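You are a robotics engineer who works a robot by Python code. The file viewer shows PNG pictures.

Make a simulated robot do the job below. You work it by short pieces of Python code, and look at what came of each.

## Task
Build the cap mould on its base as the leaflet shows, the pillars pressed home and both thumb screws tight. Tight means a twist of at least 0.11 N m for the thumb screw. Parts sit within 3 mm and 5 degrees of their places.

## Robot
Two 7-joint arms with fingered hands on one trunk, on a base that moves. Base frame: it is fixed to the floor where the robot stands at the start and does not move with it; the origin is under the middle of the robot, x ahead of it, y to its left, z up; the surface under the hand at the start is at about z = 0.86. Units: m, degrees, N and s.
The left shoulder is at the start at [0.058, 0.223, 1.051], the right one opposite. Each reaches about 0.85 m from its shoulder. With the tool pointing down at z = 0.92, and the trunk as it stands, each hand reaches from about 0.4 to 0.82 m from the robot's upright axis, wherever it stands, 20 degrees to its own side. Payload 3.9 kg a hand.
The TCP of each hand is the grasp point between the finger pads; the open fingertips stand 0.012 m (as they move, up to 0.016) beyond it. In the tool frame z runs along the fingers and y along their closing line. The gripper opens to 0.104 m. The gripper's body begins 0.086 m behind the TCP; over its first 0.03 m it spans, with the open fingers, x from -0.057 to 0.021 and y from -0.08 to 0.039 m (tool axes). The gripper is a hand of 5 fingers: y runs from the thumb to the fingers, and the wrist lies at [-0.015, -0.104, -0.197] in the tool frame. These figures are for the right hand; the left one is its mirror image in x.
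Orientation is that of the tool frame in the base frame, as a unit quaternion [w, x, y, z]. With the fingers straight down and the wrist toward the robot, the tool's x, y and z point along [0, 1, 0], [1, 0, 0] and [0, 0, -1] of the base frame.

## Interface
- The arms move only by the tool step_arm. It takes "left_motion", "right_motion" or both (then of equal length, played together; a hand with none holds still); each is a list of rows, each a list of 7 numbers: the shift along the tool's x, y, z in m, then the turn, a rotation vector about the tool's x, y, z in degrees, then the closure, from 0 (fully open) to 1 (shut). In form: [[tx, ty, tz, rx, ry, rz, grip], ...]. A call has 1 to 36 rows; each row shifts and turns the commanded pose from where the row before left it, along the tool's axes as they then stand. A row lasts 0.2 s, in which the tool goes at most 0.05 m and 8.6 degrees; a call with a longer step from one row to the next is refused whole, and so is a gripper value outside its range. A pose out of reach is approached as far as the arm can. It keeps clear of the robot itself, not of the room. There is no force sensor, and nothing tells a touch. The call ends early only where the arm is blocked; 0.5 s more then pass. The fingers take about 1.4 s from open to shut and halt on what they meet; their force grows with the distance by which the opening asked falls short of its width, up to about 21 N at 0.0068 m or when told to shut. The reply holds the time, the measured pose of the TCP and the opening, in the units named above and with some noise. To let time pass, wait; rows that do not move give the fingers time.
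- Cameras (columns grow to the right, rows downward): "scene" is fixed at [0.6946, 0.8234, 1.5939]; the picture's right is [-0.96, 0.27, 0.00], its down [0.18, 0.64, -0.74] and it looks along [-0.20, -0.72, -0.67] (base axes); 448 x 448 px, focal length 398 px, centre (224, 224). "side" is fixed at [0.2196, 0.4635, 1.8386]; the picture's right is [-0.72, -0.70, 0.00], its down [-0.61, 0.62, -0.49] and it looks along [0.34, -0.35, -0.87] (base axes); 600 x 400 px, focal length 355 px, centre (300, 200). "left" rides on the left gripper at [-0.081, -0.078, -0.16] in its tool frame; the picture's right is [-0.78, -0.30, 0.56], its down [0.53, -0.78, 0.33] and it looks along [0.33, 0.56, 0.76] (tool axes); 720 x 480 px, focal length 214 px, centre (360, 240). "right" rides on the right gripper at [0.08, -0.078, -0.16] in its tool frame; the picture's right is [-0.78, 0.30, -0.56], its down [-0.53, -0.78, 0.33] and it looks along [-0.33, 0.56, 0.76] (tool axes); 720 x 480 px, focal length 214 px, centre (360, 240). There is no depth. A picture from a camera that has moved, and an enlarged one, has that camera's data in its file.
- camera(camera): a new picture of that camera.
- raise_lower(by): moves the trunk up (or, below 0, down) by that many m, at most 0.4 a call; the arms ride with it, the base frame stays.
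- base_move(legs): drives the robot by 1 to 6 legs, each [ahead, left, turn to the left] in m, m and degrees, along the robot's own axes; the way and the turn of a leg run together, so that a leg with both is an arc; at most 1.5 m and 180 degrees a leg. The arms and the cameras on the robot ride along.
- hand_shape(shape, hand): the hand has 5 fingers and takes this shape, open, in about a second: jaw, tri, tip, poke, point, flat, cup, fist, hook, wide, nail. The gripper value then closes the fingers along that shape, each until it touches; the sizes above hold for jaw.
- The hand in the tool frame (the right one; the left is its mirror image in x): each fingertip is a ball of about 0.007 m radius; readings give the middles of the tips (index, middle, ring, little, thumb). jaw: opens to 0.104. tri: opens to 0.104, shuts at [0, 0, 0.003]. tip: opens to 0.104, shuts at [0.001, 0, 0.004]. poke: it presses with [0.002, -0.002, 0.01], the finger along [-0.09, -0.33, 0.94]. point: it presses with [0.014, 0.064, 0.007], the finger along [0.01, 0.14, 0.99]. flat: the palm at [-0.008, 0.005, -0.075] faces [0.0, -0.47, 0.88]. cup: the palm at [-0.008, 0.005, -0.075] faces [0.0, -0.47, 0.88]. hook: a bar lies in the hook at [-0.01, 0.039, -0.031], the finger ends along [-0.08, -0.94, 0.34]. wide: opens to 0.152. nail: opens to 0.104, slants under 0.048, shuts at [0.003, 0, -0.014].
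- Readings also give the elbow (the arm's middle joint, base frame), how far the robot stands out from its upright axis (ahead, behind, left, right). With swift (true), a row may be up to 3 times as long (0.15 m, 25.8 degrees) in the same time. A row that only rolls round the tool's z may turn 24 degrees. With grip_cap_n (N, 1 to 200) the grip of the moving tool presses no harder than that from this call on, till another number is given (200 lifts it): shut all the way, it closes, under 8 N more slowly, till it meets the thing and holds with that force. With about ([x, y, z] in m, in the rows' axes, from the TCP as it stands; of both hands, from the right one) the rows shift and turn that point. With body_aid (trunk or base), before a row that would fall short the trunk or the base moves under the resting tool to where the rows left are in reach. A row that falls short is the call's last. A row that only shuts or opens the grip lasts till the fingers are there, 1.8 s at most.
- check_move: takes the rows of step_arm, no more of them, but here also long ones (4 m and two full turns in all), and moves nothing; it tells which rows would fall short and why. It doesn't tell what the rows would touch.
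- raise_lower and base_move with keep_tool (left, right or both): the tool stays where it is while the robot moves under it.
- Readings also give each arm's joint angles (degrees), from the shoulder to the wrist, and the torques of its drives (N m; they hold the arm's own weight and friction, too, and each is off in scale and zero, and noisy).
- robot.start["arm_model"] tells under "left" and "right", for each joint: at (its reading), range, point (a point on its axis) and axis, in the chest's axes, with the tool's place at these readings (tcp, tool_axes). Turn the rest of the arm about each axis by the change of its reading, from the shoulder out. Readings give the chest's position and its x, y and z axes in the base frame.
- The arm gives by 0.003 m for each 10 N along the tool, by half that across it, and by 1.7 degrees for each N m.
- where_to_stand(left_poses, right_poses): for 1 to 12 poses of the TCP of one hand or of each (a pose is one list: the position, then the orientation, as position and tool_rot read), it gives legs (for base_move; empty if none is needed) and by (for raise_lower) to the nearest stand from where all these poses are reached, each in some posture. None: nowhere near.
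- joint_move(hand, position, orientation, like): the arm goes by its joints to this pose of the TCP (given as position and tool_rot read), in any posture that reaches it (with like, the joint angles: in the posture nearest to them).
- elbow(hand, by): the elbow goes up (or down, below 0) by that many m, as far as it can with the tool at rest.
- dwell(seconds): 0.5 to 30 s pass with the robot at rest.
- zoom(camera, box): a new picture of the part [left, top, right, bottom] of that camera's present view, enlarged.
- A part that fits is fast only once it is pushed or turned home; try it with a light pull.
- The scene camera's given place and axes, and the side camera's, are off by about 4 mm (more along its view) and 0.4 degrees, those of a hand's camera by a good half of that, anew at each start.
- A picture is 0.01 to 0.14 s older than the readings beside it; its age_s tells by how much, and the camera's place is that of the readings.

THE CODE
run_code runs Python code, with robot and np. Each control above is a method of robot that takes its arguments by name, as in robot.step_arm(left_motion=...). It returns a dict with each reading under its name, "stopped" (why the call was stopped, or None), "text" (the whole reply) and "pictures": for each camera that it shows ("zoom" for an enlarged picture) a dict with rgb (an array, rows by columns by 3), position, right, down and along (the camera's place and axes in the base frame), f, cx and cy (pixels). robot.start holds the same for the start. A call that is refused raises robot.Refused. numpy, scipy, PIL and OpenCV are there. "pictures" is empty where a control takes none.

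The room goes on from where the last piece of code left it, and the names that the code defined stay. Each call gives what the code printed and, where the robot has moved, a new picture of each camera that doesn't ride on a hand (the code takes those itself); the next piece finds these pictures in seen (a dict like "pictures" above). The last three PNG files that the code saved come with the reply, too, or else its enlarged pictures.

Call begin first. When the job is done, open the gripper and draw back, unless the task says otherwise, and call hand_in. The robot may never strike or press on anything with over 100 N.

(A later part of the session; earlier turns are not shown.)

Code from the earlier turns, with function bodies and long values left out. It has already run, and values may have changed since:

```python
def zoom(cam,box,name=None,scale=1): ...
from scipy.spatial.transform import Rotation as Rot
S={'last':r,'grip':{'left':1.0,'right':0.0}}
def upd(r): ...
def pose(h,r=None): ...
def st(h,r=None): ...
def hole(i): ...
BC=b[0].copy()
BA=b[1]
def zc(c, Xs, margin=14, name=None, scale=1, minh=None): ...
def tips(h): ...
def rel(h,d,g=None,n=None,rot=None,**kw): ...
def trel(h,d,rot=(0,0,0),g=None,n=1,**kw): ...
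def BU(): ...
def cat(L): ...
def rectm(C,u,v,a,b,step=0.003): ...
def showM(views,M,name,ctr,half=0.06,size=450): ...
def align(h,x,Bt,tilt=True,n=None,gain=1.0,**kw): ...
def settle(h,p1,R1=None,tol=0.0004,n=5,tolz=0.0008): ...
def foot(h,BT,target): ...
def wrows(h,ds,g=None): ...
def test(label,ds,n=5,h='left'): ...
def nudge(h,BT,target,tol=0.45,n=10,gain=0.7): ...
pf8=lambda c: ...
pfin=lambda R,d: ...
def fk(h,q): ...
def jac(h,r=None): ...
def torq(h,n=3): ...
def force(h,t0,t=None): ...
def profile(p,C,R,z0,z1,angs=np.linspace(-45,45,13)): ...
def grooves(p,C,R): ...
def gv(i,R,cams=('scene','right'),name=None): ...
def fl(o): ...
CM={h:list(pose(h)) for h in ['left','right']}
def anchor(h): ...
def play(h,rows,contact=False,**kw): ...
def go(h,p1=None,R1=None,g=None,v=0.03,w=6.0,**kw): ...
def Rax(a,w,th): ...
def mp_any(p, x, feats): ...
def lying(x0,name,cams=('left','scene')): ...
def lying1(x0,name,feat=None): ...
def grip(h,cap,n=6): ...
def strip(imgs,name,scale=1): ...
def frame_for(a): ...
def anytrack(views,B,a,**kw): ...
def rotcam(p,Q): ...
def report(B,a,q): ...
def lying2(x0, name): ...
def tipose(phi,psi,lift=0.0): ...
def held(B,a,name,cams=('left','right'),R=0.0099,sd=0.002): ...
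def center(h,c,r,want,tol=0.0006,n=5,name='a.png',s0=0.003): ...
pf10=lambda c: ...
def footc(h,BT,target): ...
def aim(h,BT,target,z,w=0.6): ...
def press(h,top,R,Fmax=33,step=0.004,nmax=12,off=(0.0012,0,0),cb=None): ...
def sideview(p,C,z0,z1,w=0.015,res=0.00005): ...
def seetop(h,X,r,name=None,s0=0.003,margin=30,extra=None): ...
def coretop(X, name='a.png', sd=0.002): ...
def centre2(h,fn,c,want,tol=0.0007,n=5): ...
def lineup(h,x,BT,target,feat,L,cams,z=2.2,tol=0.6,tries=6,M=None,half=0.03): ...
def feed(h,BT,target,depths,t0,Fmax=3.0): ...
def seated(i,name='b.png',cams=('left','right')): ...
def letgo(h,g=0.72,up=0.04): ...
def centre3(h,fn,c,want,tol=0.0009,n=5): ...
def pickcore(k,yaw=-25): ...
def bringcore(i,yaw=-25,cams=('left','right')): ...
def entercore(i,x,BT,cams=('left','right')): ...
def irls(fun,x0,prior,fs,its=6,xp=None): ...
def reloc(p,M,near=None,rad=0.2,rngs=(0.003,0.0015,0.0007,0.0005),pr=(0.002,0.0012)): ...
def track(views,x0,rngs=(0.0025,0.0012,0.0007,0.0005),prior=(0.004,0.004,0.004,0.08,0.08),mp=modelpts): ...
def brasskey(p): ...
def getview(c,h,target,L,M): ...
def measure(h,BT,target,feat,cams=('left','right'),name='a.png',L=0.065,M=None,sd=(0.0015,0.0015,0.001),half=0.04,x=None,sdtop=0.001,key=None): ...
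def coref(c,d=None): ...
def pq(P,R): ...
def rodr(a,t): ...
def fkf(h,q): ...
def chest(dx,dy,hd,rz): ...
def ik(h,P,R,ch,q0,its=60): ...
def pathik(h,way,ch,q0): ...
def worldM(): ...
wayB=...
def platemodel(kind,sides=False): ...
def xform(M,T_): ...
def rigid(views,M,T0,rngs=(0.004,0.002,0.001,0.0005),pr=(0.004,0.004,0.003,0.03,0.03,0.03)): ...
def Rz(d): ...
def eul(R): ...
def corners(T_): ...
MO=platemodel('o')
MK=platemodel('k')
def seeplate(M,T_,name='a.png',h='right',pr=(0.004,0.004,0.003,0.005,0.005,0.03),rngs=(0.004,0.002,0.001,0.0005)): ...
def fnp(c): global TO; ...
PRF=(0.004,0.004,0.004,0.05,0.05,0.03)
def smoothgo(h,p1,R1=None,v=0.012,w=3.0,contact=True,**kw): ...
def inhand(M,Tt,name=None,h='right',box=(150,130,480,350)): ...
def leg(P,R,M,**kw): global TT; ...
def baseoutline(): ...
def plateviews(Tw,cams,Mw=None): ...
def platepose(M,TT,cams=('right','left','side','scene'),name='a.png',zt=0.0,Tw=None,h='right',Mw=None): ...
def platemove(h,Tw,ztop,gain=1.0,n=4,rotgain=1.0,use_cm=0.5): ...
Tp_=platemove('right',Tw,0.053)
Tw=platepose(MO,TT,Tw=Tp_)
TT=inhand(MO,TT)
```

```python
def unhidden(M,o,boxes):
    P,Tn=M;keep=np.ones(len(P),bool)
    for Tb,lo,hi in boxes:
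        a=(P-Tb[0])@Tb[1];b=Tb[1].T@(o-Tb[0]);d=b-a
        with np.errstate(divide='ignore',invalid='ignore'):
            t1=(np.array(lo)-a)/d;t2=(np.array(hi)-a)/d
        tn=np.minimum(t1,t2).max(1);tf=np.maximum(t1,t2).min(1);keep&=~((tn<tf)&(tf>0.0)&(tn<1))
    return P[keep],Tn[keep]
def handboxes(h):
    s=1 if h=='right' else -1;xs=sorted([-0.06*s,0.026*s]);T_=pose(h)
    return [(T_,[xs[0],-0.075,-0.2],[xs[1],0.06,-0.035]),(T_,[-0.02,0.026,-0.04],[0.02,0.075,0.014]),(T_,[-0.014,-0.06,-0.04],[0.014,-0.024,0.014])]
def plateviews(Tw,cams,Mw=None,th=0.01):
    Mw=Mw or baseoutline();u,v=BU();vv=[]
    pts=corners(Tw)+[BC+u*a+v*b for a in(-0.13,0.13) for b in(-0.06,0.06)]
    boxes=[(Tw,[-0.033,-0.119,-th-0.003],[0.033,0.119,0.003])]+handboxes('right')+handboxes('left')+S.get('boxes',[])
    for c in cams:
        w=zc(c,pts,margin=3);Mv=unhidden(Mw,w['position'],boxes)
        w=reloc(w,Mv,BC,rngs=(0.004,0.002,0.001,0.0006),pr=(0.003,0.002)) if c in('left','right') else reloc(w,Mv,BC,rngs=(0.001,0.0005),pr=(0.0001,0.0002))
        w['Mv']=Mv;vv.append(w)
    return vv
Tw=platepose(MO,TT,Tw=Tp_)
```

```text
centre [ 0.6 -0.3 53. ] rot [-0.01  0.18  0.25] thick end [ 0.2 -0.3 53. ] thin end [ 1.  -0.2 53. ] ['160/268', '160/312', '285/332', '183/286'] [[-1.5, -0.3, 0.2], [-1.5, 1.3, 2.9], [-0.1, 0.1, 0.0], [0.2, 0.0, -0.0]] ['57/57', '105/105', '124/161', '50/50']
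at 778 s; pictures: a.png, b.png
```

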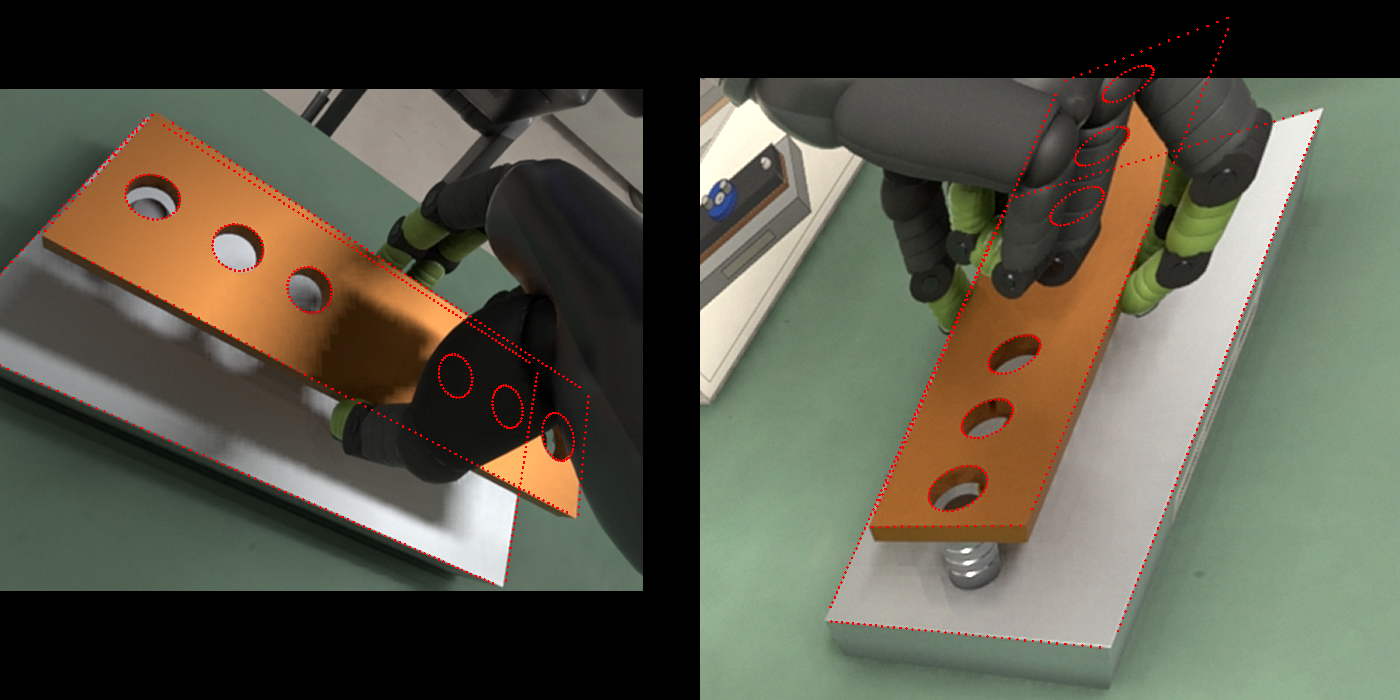

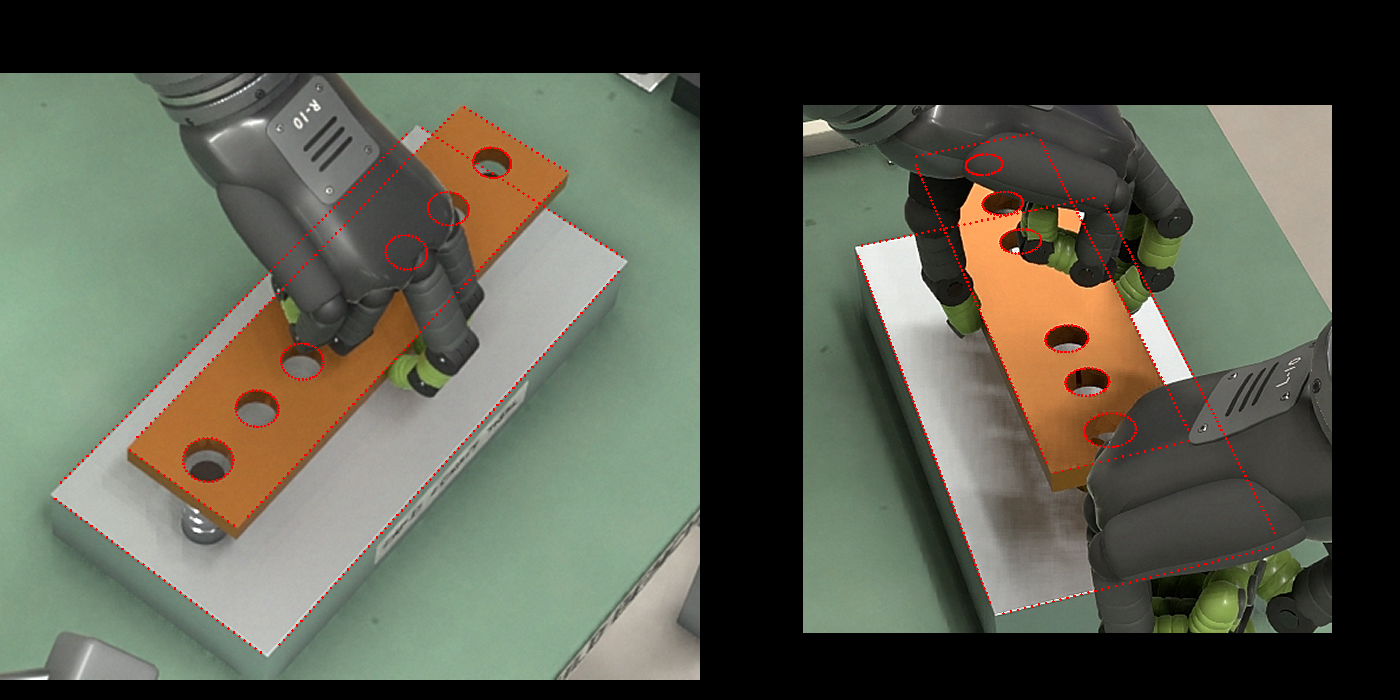

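```python
import inspect
print(pose('right'), S['grip'])
```

```text
(array([ 0.5725, -0.0284,  0.9467]), array([[ 0.0804, -0.9967,  0.0084],
       [-0.9962, -0.0806, -0.0322],
       [ 0.0328, -0.0058, -0.9994]])) {'left': 0.0, 'right': 1.0}
at 778 s; pictures: none, as the robot has not moved
```

```python
Tw=platepose(MO,TT,Tw=Tw)
print(tips('right'), S['last']['right_finger_gap'])
```

```text
centre [ 0.6 -0.3 53. ] rot [-0.01  0.23  0.25] thick end [ 0.2 -0.3 53. ] thin end [ 1.  -0.2 53. ] ['159/264', '155/309', '282/328', '177/289'] [[-1.5, -0.3, 0.2], [-1.6, 1.3, 3.0], [-0.1, 0.1, 0.0], [0.3, 0.0, -0.0]] ['57/57', '105/105', '125/161', '50/50']
[[ 0.5398 -0.0392  0.9431]
 [ 0.5384 -0.0223  0.942 ]
 [ 0.5739 -0.0013  1.0121]
 [ 0.5759  0.0114  1.0168]
 [ 0.6052 -0.0267  0.9443]] 0.0478
at 778 s; pictures: a.png, b.png
```

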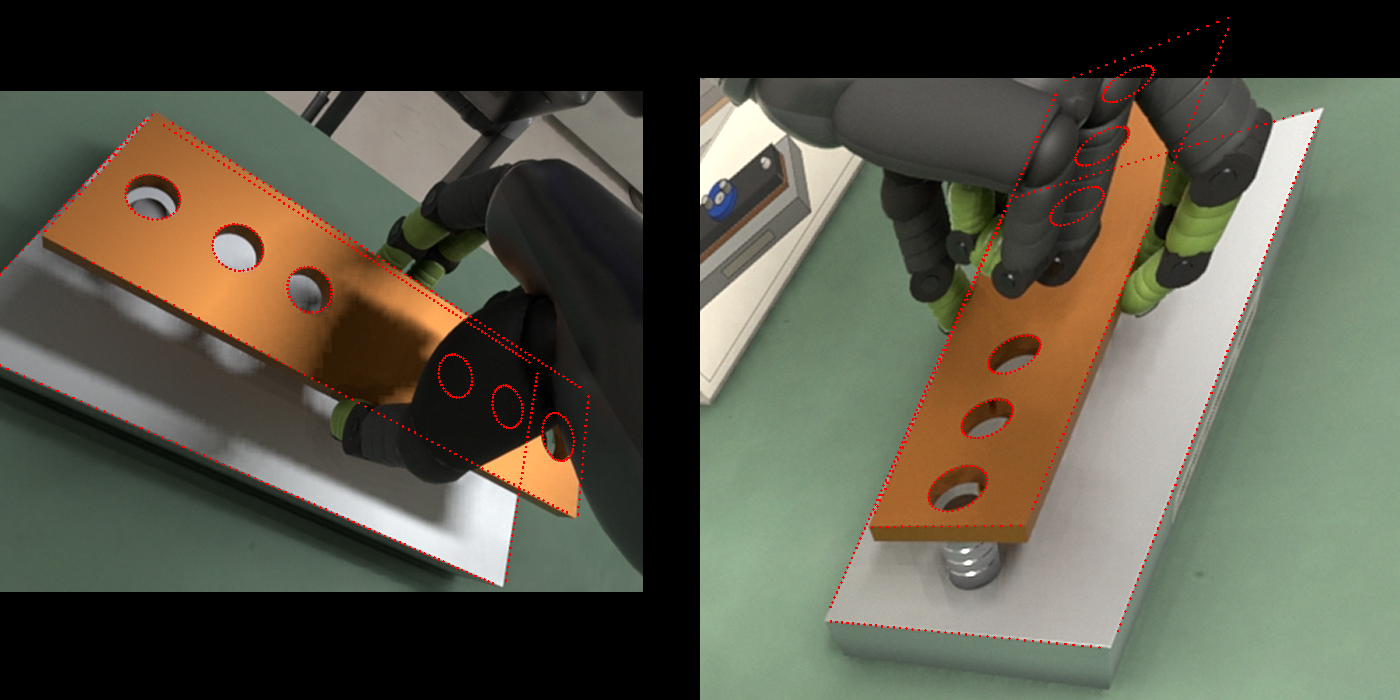

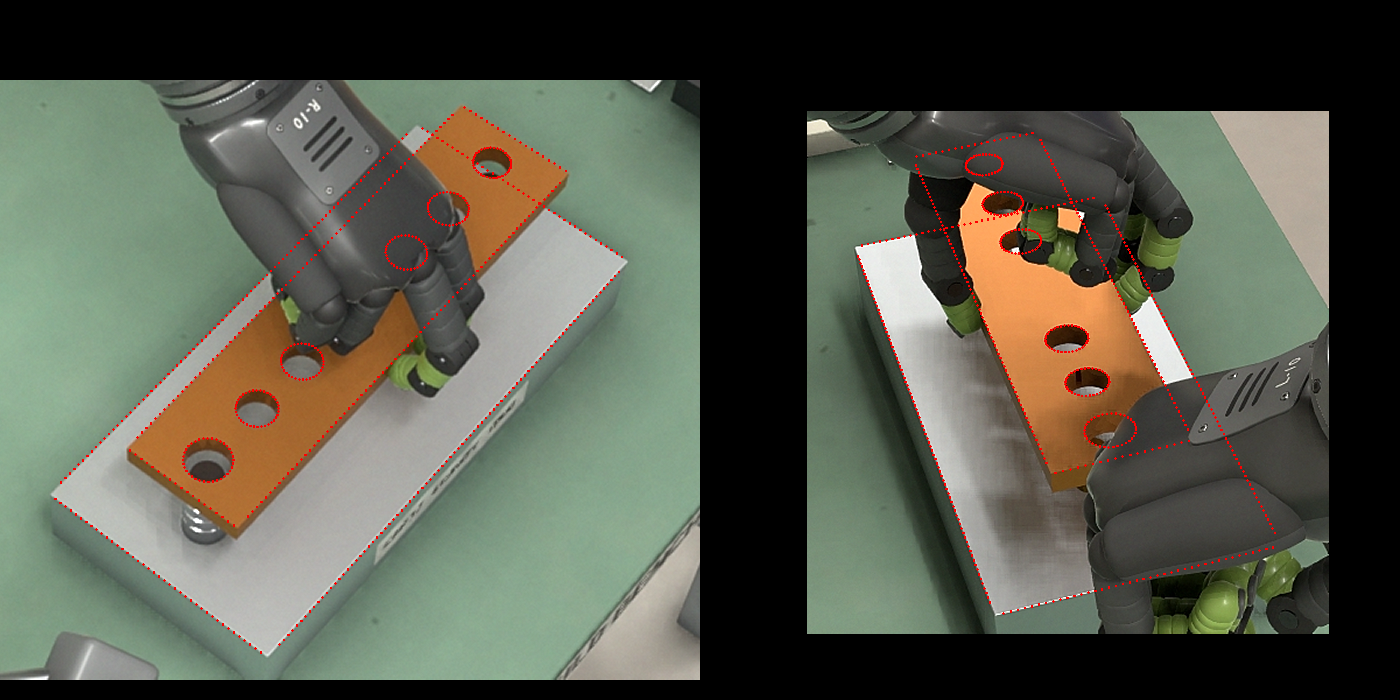

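```python
t0=torq('right',2)
def lowerplate(h,Tw,dz,n,t0,Fmax=12,dxy=(0,0)):
    p,R=pose(h)
    for i in range(n):
        smoothgo(h,CM[h][0]+[dxy[0]/n,dxy[1]/n,-dz],v=0.004)
        F=force(h,t0,torq(h,1));p2,R2=pose(h)
        print('z',p2.round(4),'lag',((p2-CM[h][0])*1e3).round(1),'F',F.round(1),'gap',S['last'][h+'_finger_gap'],S['last']['stopped'])
        if F[2]<-Fmax or S['last']['stopped']:break
    p2,R2=pose(h);return (p2+R2@R.T@(Tw[0]-p),R2@R.T@Tw[1])
Tw=lowerplate('right',Tw,0.004,2,t0,dxy=(-0.0005,0.0002))
Tw=platepose(MO,TT,Tw=Tw)
```

```text
z [ 0.5718 -0.0274  0.9429] lag [ 1.9  0.2 -0.6] F [ 0.2 -0.3  0.6] gap 0.047 None
z [ 0.5723 -0.0265  0.9397] lag [2.7 1.  0.2] F [ 0.  -0.   0.6] gap 0.0476 None
centre [ 0.7 -0.  44.8] rot [-0.23  0.02  0.15] thick end [ 0.5 -0.1 44.4] thin end [ 1.  -0.  45.2] ['181/270', '148/343', '237/329', '187/282'] [[0.3, -0.2, 0.0], [-1.6, 1.3, 2.9], [-0.1, 0.1, 0.0], [0.3, 0.0, -0.0]] ['55/55', '100/100', '128/157', '46/46']
at 782 s; pictures: scene, side, a.png, b.png
```

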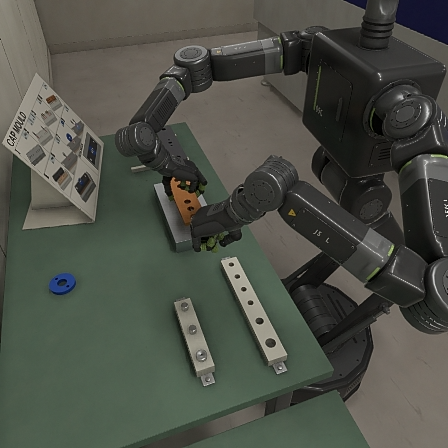

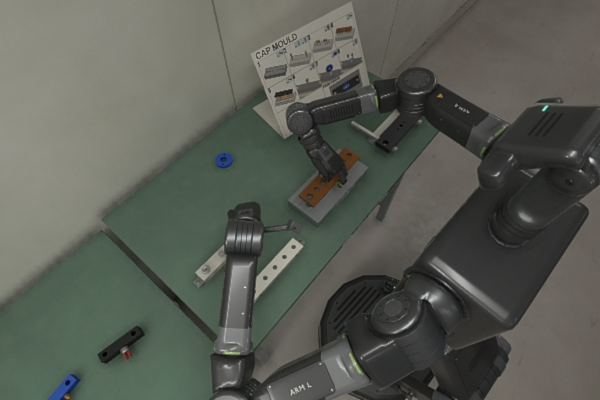

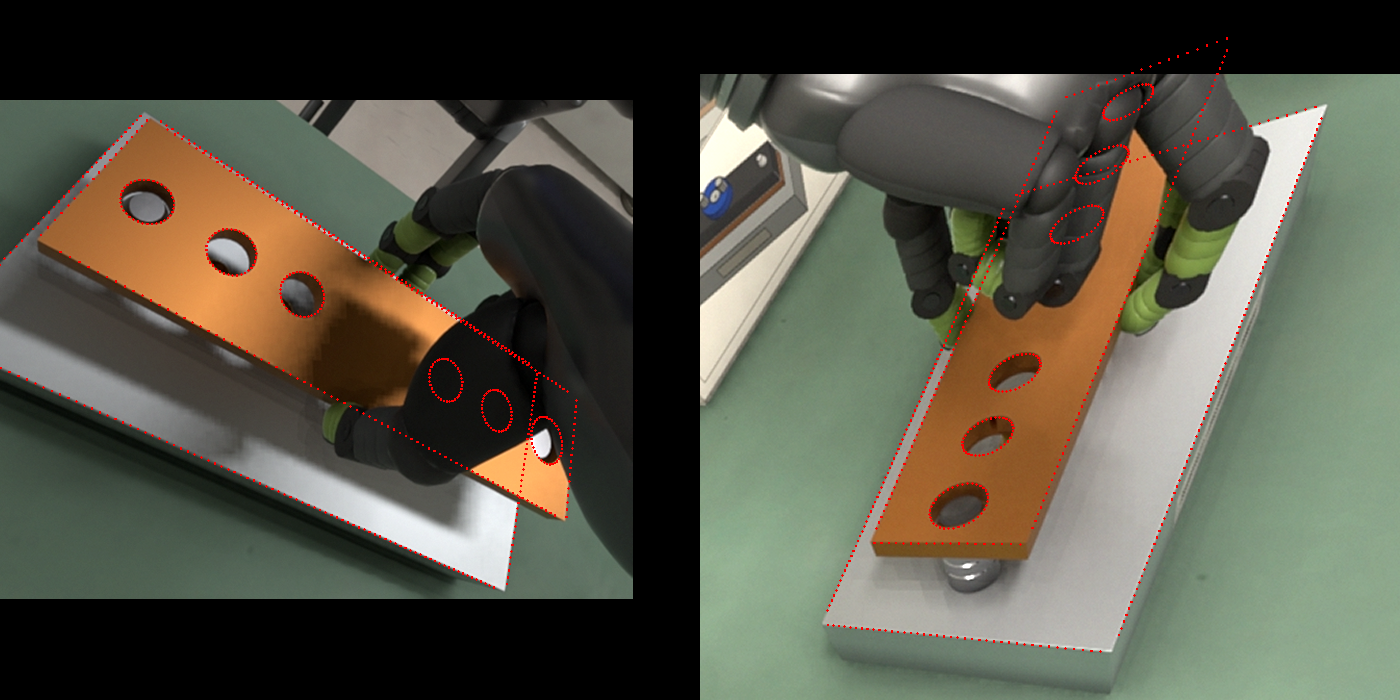

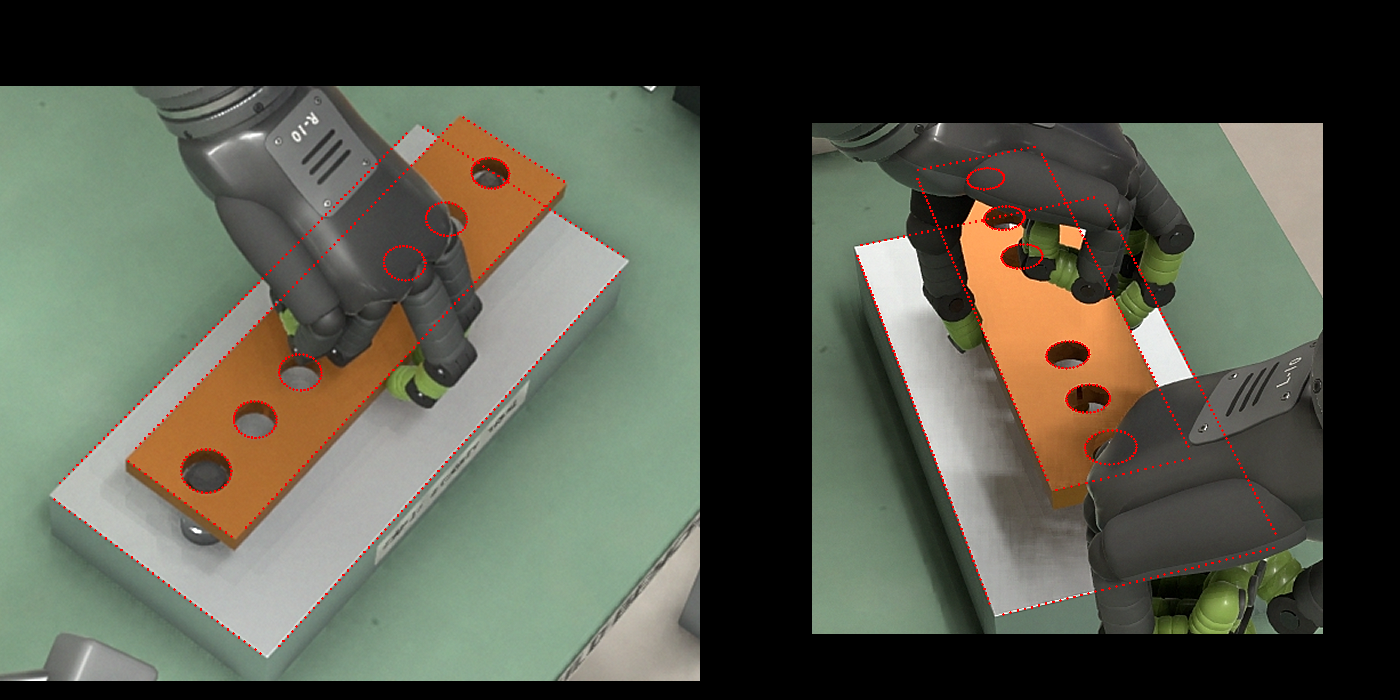

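```python
Tw=lowerplate('right',Tw,0.0035,4,t0,Fmax=8,dxy=(-0.0003,0))
Tw=platepose(MO,TT,Tw=Tw)
```

```text
z [ 0.5703 -0.0275  0.9357] lag [ 0.8  0.  -0.3] F [0.4 0.3 0.1] gap 0.0476 None
z [ 0.572  -0.0268  0.9306] lag [ 2.5  0.7 -1.9] F [-0.3 -0.2  0.1] gap 0.0476 None
z [ 0.5721 -0.0268  0.9278] lag [ 2.7  0.7 -1.2] F [-0.1  0.5  0.4] gap 0.0477 None
z [ 0.5717 -0.0282  0.9245] lag [ 2.4 -0.7 -1. ] F [-0.7 -0.   0.1] gap 0.0477 None
centre [ 0.1 -0.  30.5] rot [0.26 0.03 0.15] thick end [-0.2 -0.1 30.9] thin end [ 0.4 -0.  30. ] ['200/265', '126/308', '204/322', '190/266'] [[-0.5, 0.5, 0.2], [-1.7, 1.5, 3.4], [-0.1, 0.1, -0.0], [0.2, 0.0, -0.0]] ['90/90', '131/131', '117/150', '38/38']
at 788 s; pictures: scene, side, a.png, b.png
```

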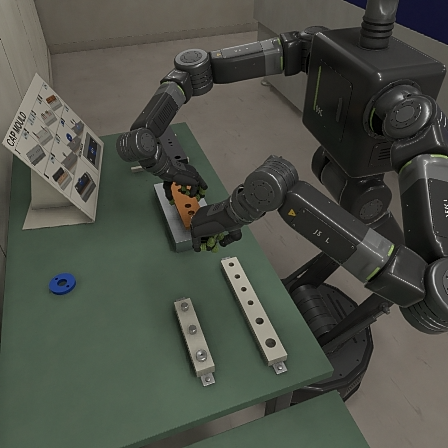

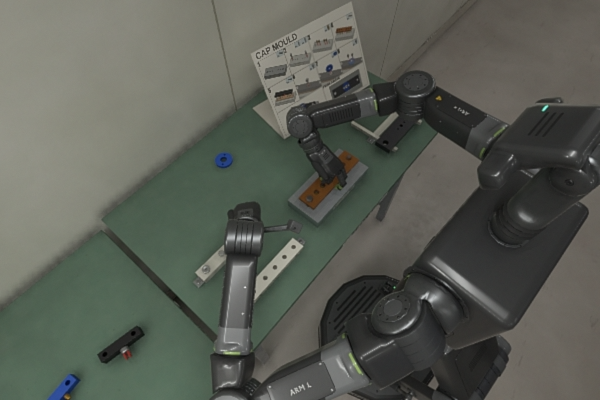

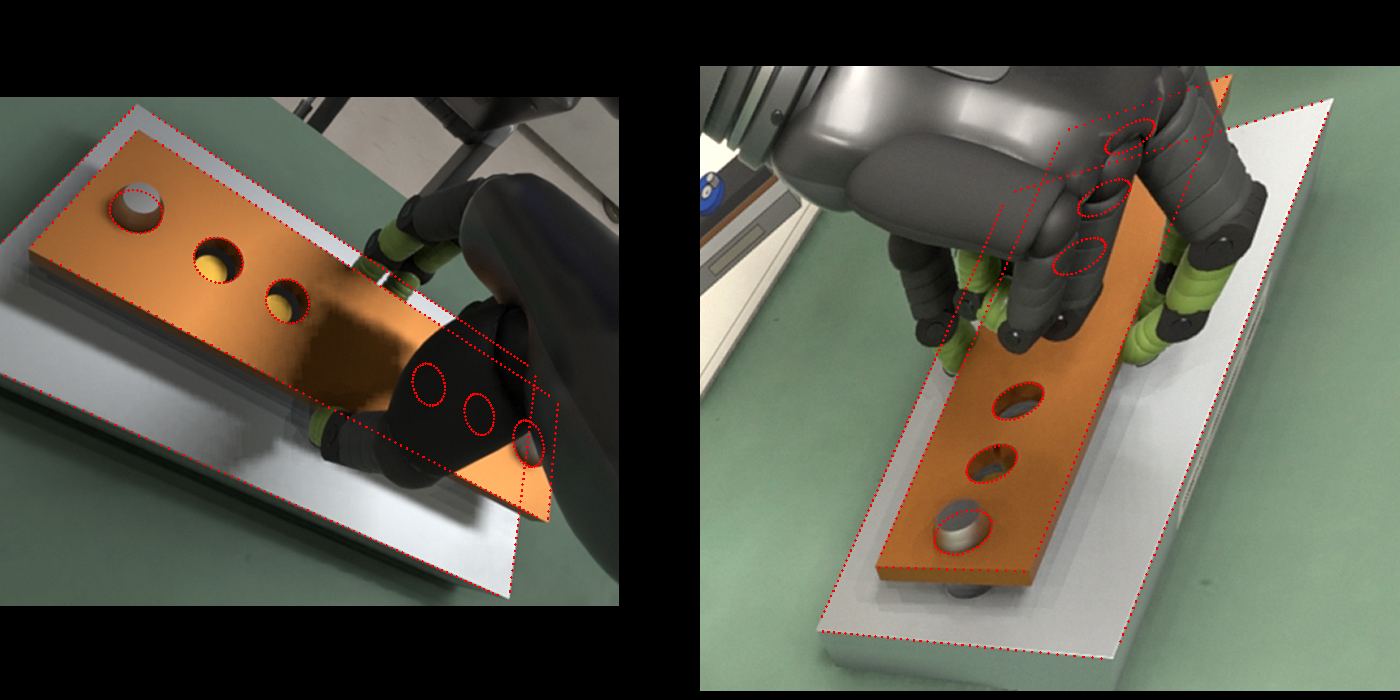

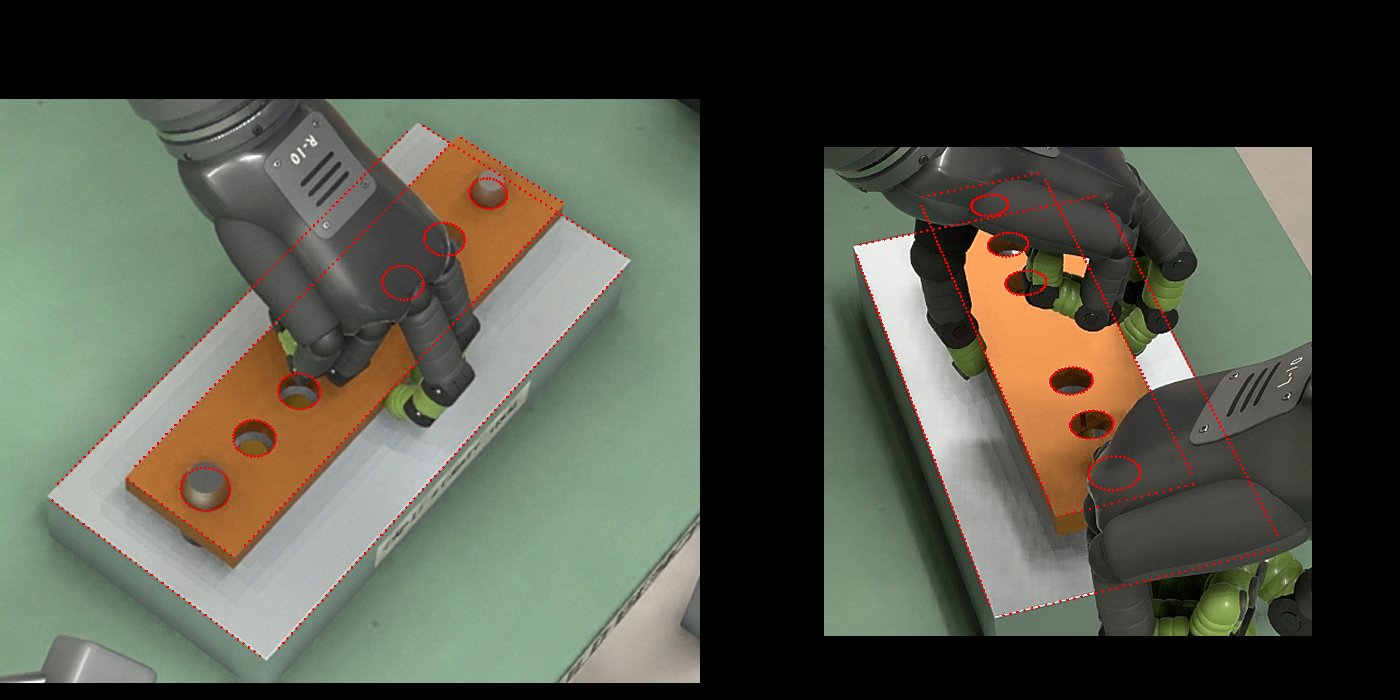

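```python
Tw=lowerplate('right',Tw,0.0035,4,t0,Fmax=6)
Tw=platepose(MO,TT,Tw=Tw);print(tips('right')-BC)
```

```text
z [ 0.5709 -0.0271  0.9211] lag [ 1.6  0.4 -0.9] F [-0.2  0.2  0.5] gap 0.0477 None
z [ 0.5717 -0.0268  0.9171] lag [ 2.4  0.7 -1.4] F [-0.2  0.5  0.6] gap 0.0477 None
z [ 0.5709 -0.0277  0.914 ] lag [ 1.6 -0.2 -1. ] F [-0.3  0.3  0. ] gap 0.0477 None
z [ 0.5705 -0.0268  0.911 ] lag [ 1.2  0.7 -0.5] F [-0.7 -0.6 -0. ] gap 0.0477 None
centre [-0.1  0.  16.9] rot [1.02 0.12 0.06] thick end [-0.2 -0.  18.6] thin end [-0.   0.  15.1] ['168/262', '131/309', '190/312', '144/241'] [[-0.4, -0.8, 0.9], [-1.6, 1.5, 3.3], [-0.1, 0.1, -0.0], [0.2, 0.0, -0.0]] ['109/114', '128/129', '112/142', '30/30']
[[-0.0314 -0.0114  0.011 ]
 [-0.0329  0.006   0.0105]
 [ 0.0025  0.0271  0.0805]
 [ 0.0044  0.0399  0.0852]
 [ 0.0342  0.0029  0.0129]]
at 793 s; pictures: scene, side, a.png, b.png
```

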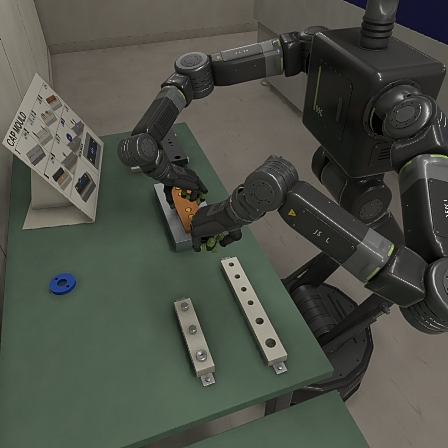

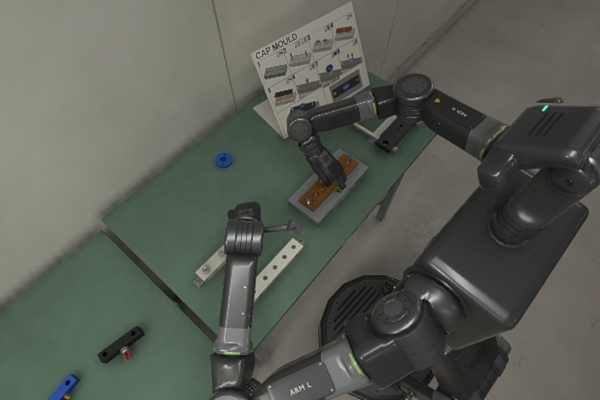

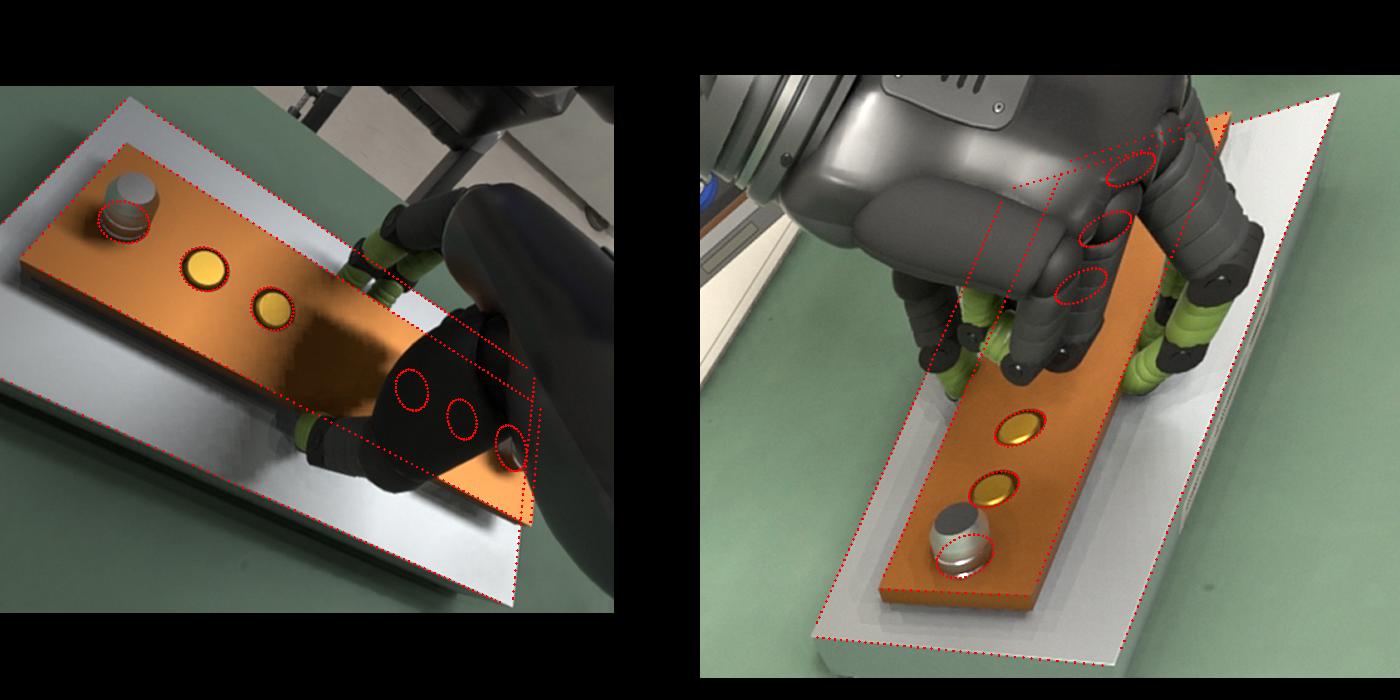

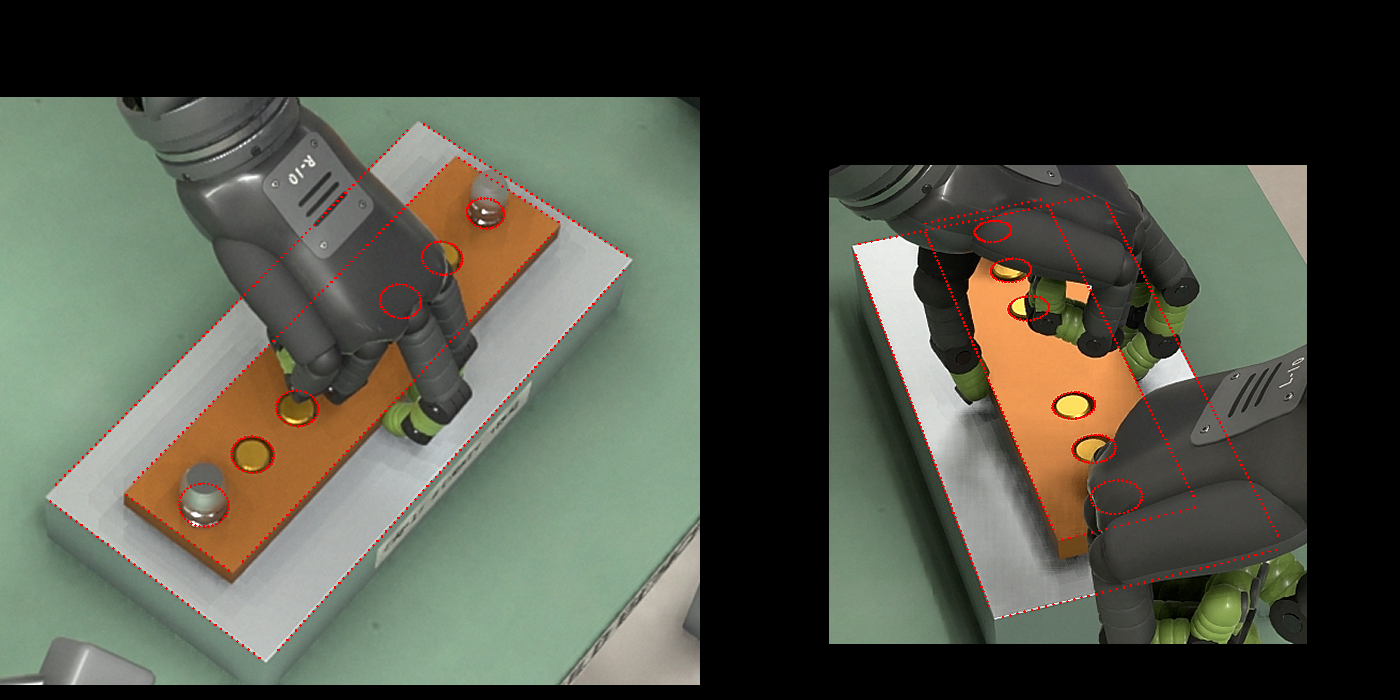

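```python
Tw=lowerplate('right',Tw,0.0025,1,t0,Fmax=6)
for cap in (12,8,5):
    trel('right',[0,0,0],g=1.0,grip_cap_n=cap,contact=True);upd(robot.dwell(seconds=1))
    print(cap,force('right',t0).round(1),S['last']['right_finger_gap'],(tips('right')-BC)[[0,1,4],2])
Tw2=(BC+[0,0,0.011],Rz(np.degrees(BA)))
Tw=platepose(MO,TT,Tw=Tw2)
```

```text
z [ 0.5695 -0.0287  0.91  ] lag [ 0.2 -1.2  1. ] F [-0.4  0.5 -1.1] gap 0.0475 None
12 [ 0.4 -0.3 -0.9] 0.0509 [0.0101 0.0094 0.0113]
8 [  0.3  -0.3 -12.9] 0.0506 [0.0142 0.0136 0.0158]
5 [  0.4  -0.2 -13.4] 0.0507 [0.0143 0.0137 0.015 ]
centre [0.3 0.1 9.9] rot [0.12 0.31 0.17] thick end [-0.   0.  10.2] thin end [0.6 0.1 9.7] ['157/283', '147/297', '196/326', '136/226'] [[0.3, 0.6, -0.3], [-1.7, 1.5, 3.3], [-0.1, 0.0, 0.0], [0.2, 0.0, -0.0]] ['111/115', '126/129', '120/151', '33/33']
at 799 s; pictures: scene, side, a.png, b.png
```

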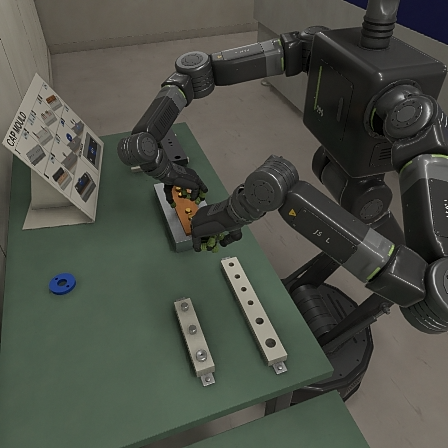

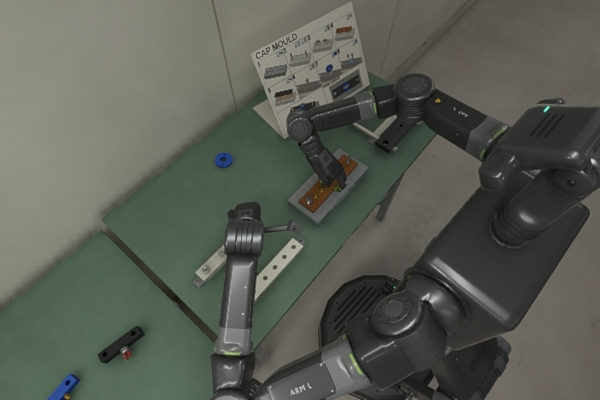

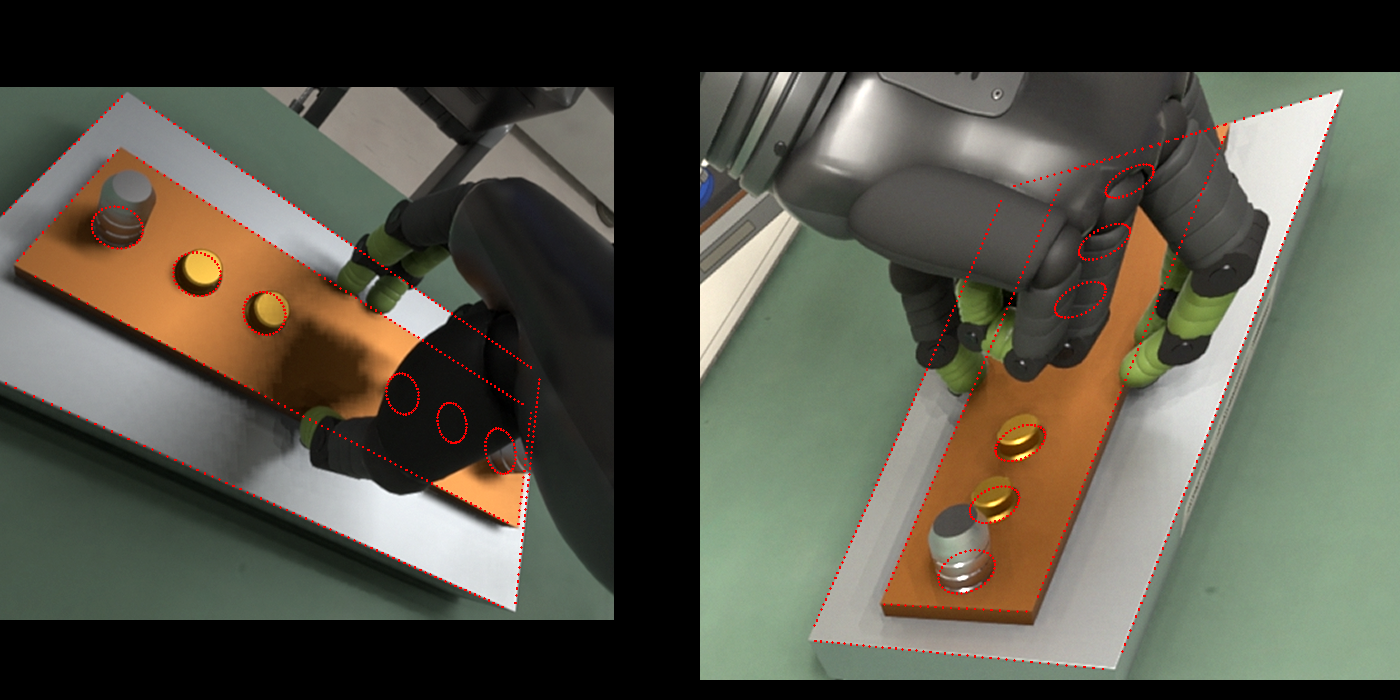

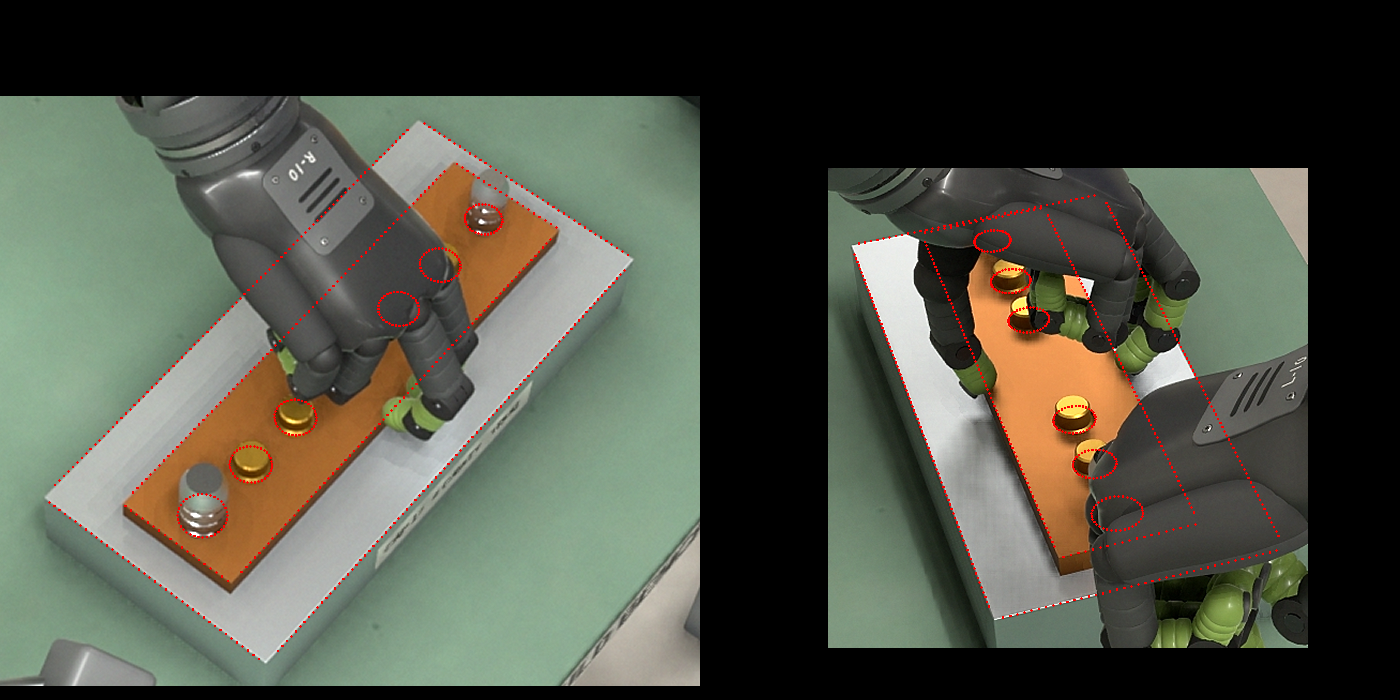

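```python
trel('right',[0,0,0],g=0.29,contact=True)
rel('right',[0,0,0.06],n=8,contact=True);anchor('right')
print(pose('right'));print(type(wayB),len(wayB),wayB[0],wayB[-1])
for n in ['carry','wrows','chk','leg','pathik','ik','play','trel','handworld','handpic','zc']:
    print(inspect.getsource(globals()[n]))
```

```text
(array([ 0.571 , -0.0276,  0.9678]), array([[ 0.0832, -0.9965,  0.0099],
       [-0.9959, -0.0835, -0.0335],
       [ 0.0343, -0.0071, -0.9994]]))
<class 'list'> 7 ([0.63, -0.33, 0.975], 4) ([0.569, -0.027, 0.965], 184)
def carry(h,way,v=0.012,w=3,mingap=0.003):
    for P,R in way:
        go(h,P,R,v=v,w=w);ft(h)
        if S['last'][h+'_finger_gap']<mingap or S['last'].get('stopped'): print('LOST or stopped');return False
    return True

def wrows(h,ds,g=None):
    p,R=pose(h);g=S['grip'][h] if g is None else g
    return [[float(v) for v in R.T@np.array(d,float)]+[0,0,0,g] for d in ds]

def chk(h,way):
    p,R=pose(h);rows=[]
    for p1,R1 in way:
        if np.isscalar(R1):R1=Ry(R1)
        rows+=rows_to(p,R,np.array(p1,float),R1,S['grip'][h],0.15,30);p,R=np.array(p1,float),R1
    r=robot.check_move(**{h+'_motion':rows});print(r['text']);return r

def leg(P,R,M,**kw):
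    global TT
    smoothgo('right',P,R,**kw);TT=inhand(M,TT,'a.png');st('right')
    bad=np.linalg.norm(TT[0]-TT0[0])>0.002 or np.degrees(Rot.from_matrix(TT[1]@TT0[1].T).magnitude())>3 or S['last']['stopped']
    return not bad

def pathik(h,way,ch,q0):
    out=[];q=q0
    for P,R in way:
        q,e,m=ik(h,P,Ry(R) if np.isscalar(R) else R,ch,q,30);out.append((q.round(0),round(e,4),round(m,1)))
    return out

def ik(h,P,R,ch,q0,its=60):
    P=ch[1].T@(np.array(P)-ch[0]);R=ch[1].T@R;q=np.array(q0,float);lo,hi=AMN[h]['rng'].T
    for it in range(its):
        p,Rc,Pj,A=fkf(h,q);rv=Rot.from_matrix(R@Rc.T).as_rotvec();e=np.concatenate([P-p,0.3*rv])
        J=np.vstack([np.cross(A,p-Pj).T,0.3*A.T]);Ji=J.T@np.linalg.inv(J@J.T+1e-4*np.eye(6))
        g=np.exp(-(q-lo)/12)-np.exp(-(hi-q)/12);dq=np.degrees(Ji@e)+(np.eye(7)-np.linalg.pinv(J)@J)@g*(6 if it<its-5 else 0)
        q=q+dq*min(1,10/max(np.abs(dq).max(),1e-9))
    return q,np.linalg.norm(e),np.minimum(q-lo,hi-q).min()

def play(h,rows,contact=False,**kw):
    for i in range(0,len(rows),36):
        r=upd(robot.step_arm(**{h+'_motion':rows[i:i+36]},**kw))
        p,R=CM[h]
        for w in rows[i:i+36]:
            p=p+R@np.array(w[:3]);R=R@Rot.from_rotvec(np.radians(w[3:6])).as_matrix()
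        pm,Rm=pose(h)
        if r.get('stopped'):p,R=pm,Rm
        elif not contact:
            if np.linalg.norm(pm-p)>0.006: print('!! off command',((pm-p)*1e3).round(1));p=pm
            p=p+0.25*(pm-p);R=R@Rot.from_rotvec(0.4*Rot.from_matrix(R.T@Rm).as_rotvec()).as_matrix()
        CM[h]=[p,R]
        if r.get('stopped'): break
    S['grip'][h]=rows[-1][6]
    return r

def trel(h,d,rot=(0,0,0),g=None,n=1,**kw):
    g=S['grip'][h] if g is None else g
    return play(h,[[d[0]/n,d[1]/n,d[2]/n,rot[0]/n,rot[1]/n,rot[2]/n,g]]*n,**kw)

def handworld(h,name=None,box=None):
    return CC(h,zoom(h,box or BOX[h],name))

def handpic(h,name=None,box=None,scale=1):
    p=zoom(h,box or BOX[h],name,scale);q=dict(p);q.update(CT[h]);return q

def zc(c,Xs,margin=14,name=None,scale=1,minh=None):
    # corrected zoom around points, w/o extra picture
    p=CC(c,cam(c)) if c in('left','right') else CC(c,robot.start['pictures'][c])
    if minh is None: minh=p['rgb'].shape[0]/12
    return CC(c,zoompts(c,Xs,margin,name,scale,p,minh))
at 803 s; pictures: scene, side
```

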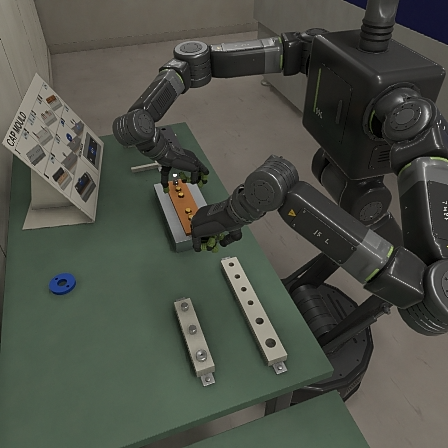

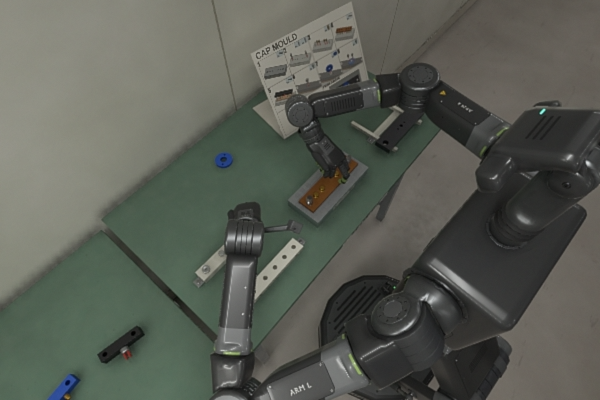

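```python
print(wayB)
for P,yw in wayB[::-1][1:-1]:
    go('right',[P[0],P[1],0.98],yw,v=0.02,w=6);st('right')
    if S['last']['stopped']:break
go('right',[0.55,-0.33,0.98],4,v=0.02,w=6);st('right')
```

```text
[([0.63, -0.33, 0.975], 4), ([0.61, -0.29, 0.975], 40), ([0.59, -0.24, 0.975], 80), ([0.575, -0.19, 0.975], 120), ([0.565, -0.13, 0.975], 155), ([0.565, -0.08, 0.975], 184), ([0.569, -0.027, 0.965], 184)]
right p [ 0.5634 -0.0801  0.9815] yaw -175.9 z [ 0.001 -0.001 -1.   ] gap 0.0769 q [91.2, 22.1, -98.3, 76.1, 120.7, -106.0, -128.1] t 803.7
right p [ 0.5656 -0.1302  0.9804] yaw 154.8 z [ 0.  0. -1.] gap 0.0769 q [92.1, 35.9, -98.9, 81.3, 126.9, -95.1, -110.7] t 805.3
right p [ 0.5738 -0.1908  0.9803] yaw 120.4 z [-0.003  0.003 -1.   ] gap 0.0769 q [92.6, 51.3, -99.0, 86.2, 129.1, -81.4, -91.1] t 807.4
right p [ 0.5905 -0.2397  0.9788] yaw 79.9 z [-0.004 -0.002 -1.   ] gap 0.0769 q [92.8, 65.5, -99.8, 95.0, 122.3, -60.8, -61.1] t 809.3
right p [ 0.6088 -0.2896  0.9807] yaw 39.7 z [-0.002  0.001 -1.   ] gap 0.0769 q [98.3, 74.4, -106.7, 103.5, 99.2, -44.3, -15.5] t 811.1
right p [ 0.5496 -0.3293  0.9794] yaw 3.8 z [ 0.01   0.002 -1.   ] gap 0.0769 q [98.1, 88.5, -106.3, 124.0, 61.1, -52.0, 41.7] t 813.0
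at 813 s; pictures: scene, side
```

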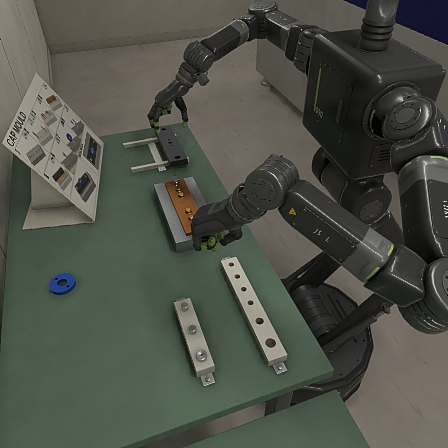

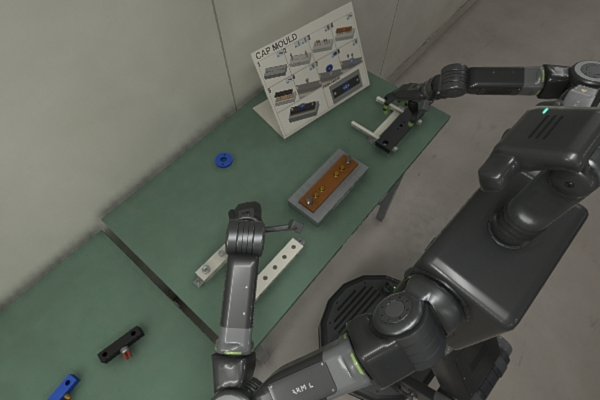

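```python
p=zoom('side',[250,0,380,130],'c.png')
TK=(np.array([0.550,-0.379,0.895]),Rz(4.1))
TK=seeplate(MK,TK,'a.png')
Two=platepose(MO,TT,cams=('left','side','scene'),Tw=(BC+[0,0,0.01],Rz(np.degrees(BA))),name=None)
p=zc('side',[BC+[a,b,0] for a in(-0.07,0.07) for b in(-0.14,0.14)],margin=3,name='b.png')
```

```text
plate [ 0.5496 -0.3793  0.8946] [ 0.18 -0.16  4.17] ['227/257'] tool [-49.9  -4.2  84.7] [ 0.13 -0.41 89.64]
centre [ 0.4 -0.3  9.7] rot [-0.02 -0.17  0.13] thick end [ 0.2 -0.4  9.7] thin end [ 0.6 -0.3  9.7] ['259/371', '248/397', '239/309'] [[-1.0, 0.5, 2.9], [-0.1, 0.1, 0.1], [0.3, -0.1, 0.1]] ['210/227', '197/252', '86/86']
at 813 s; pictures: c.png, a.png, b.png
```

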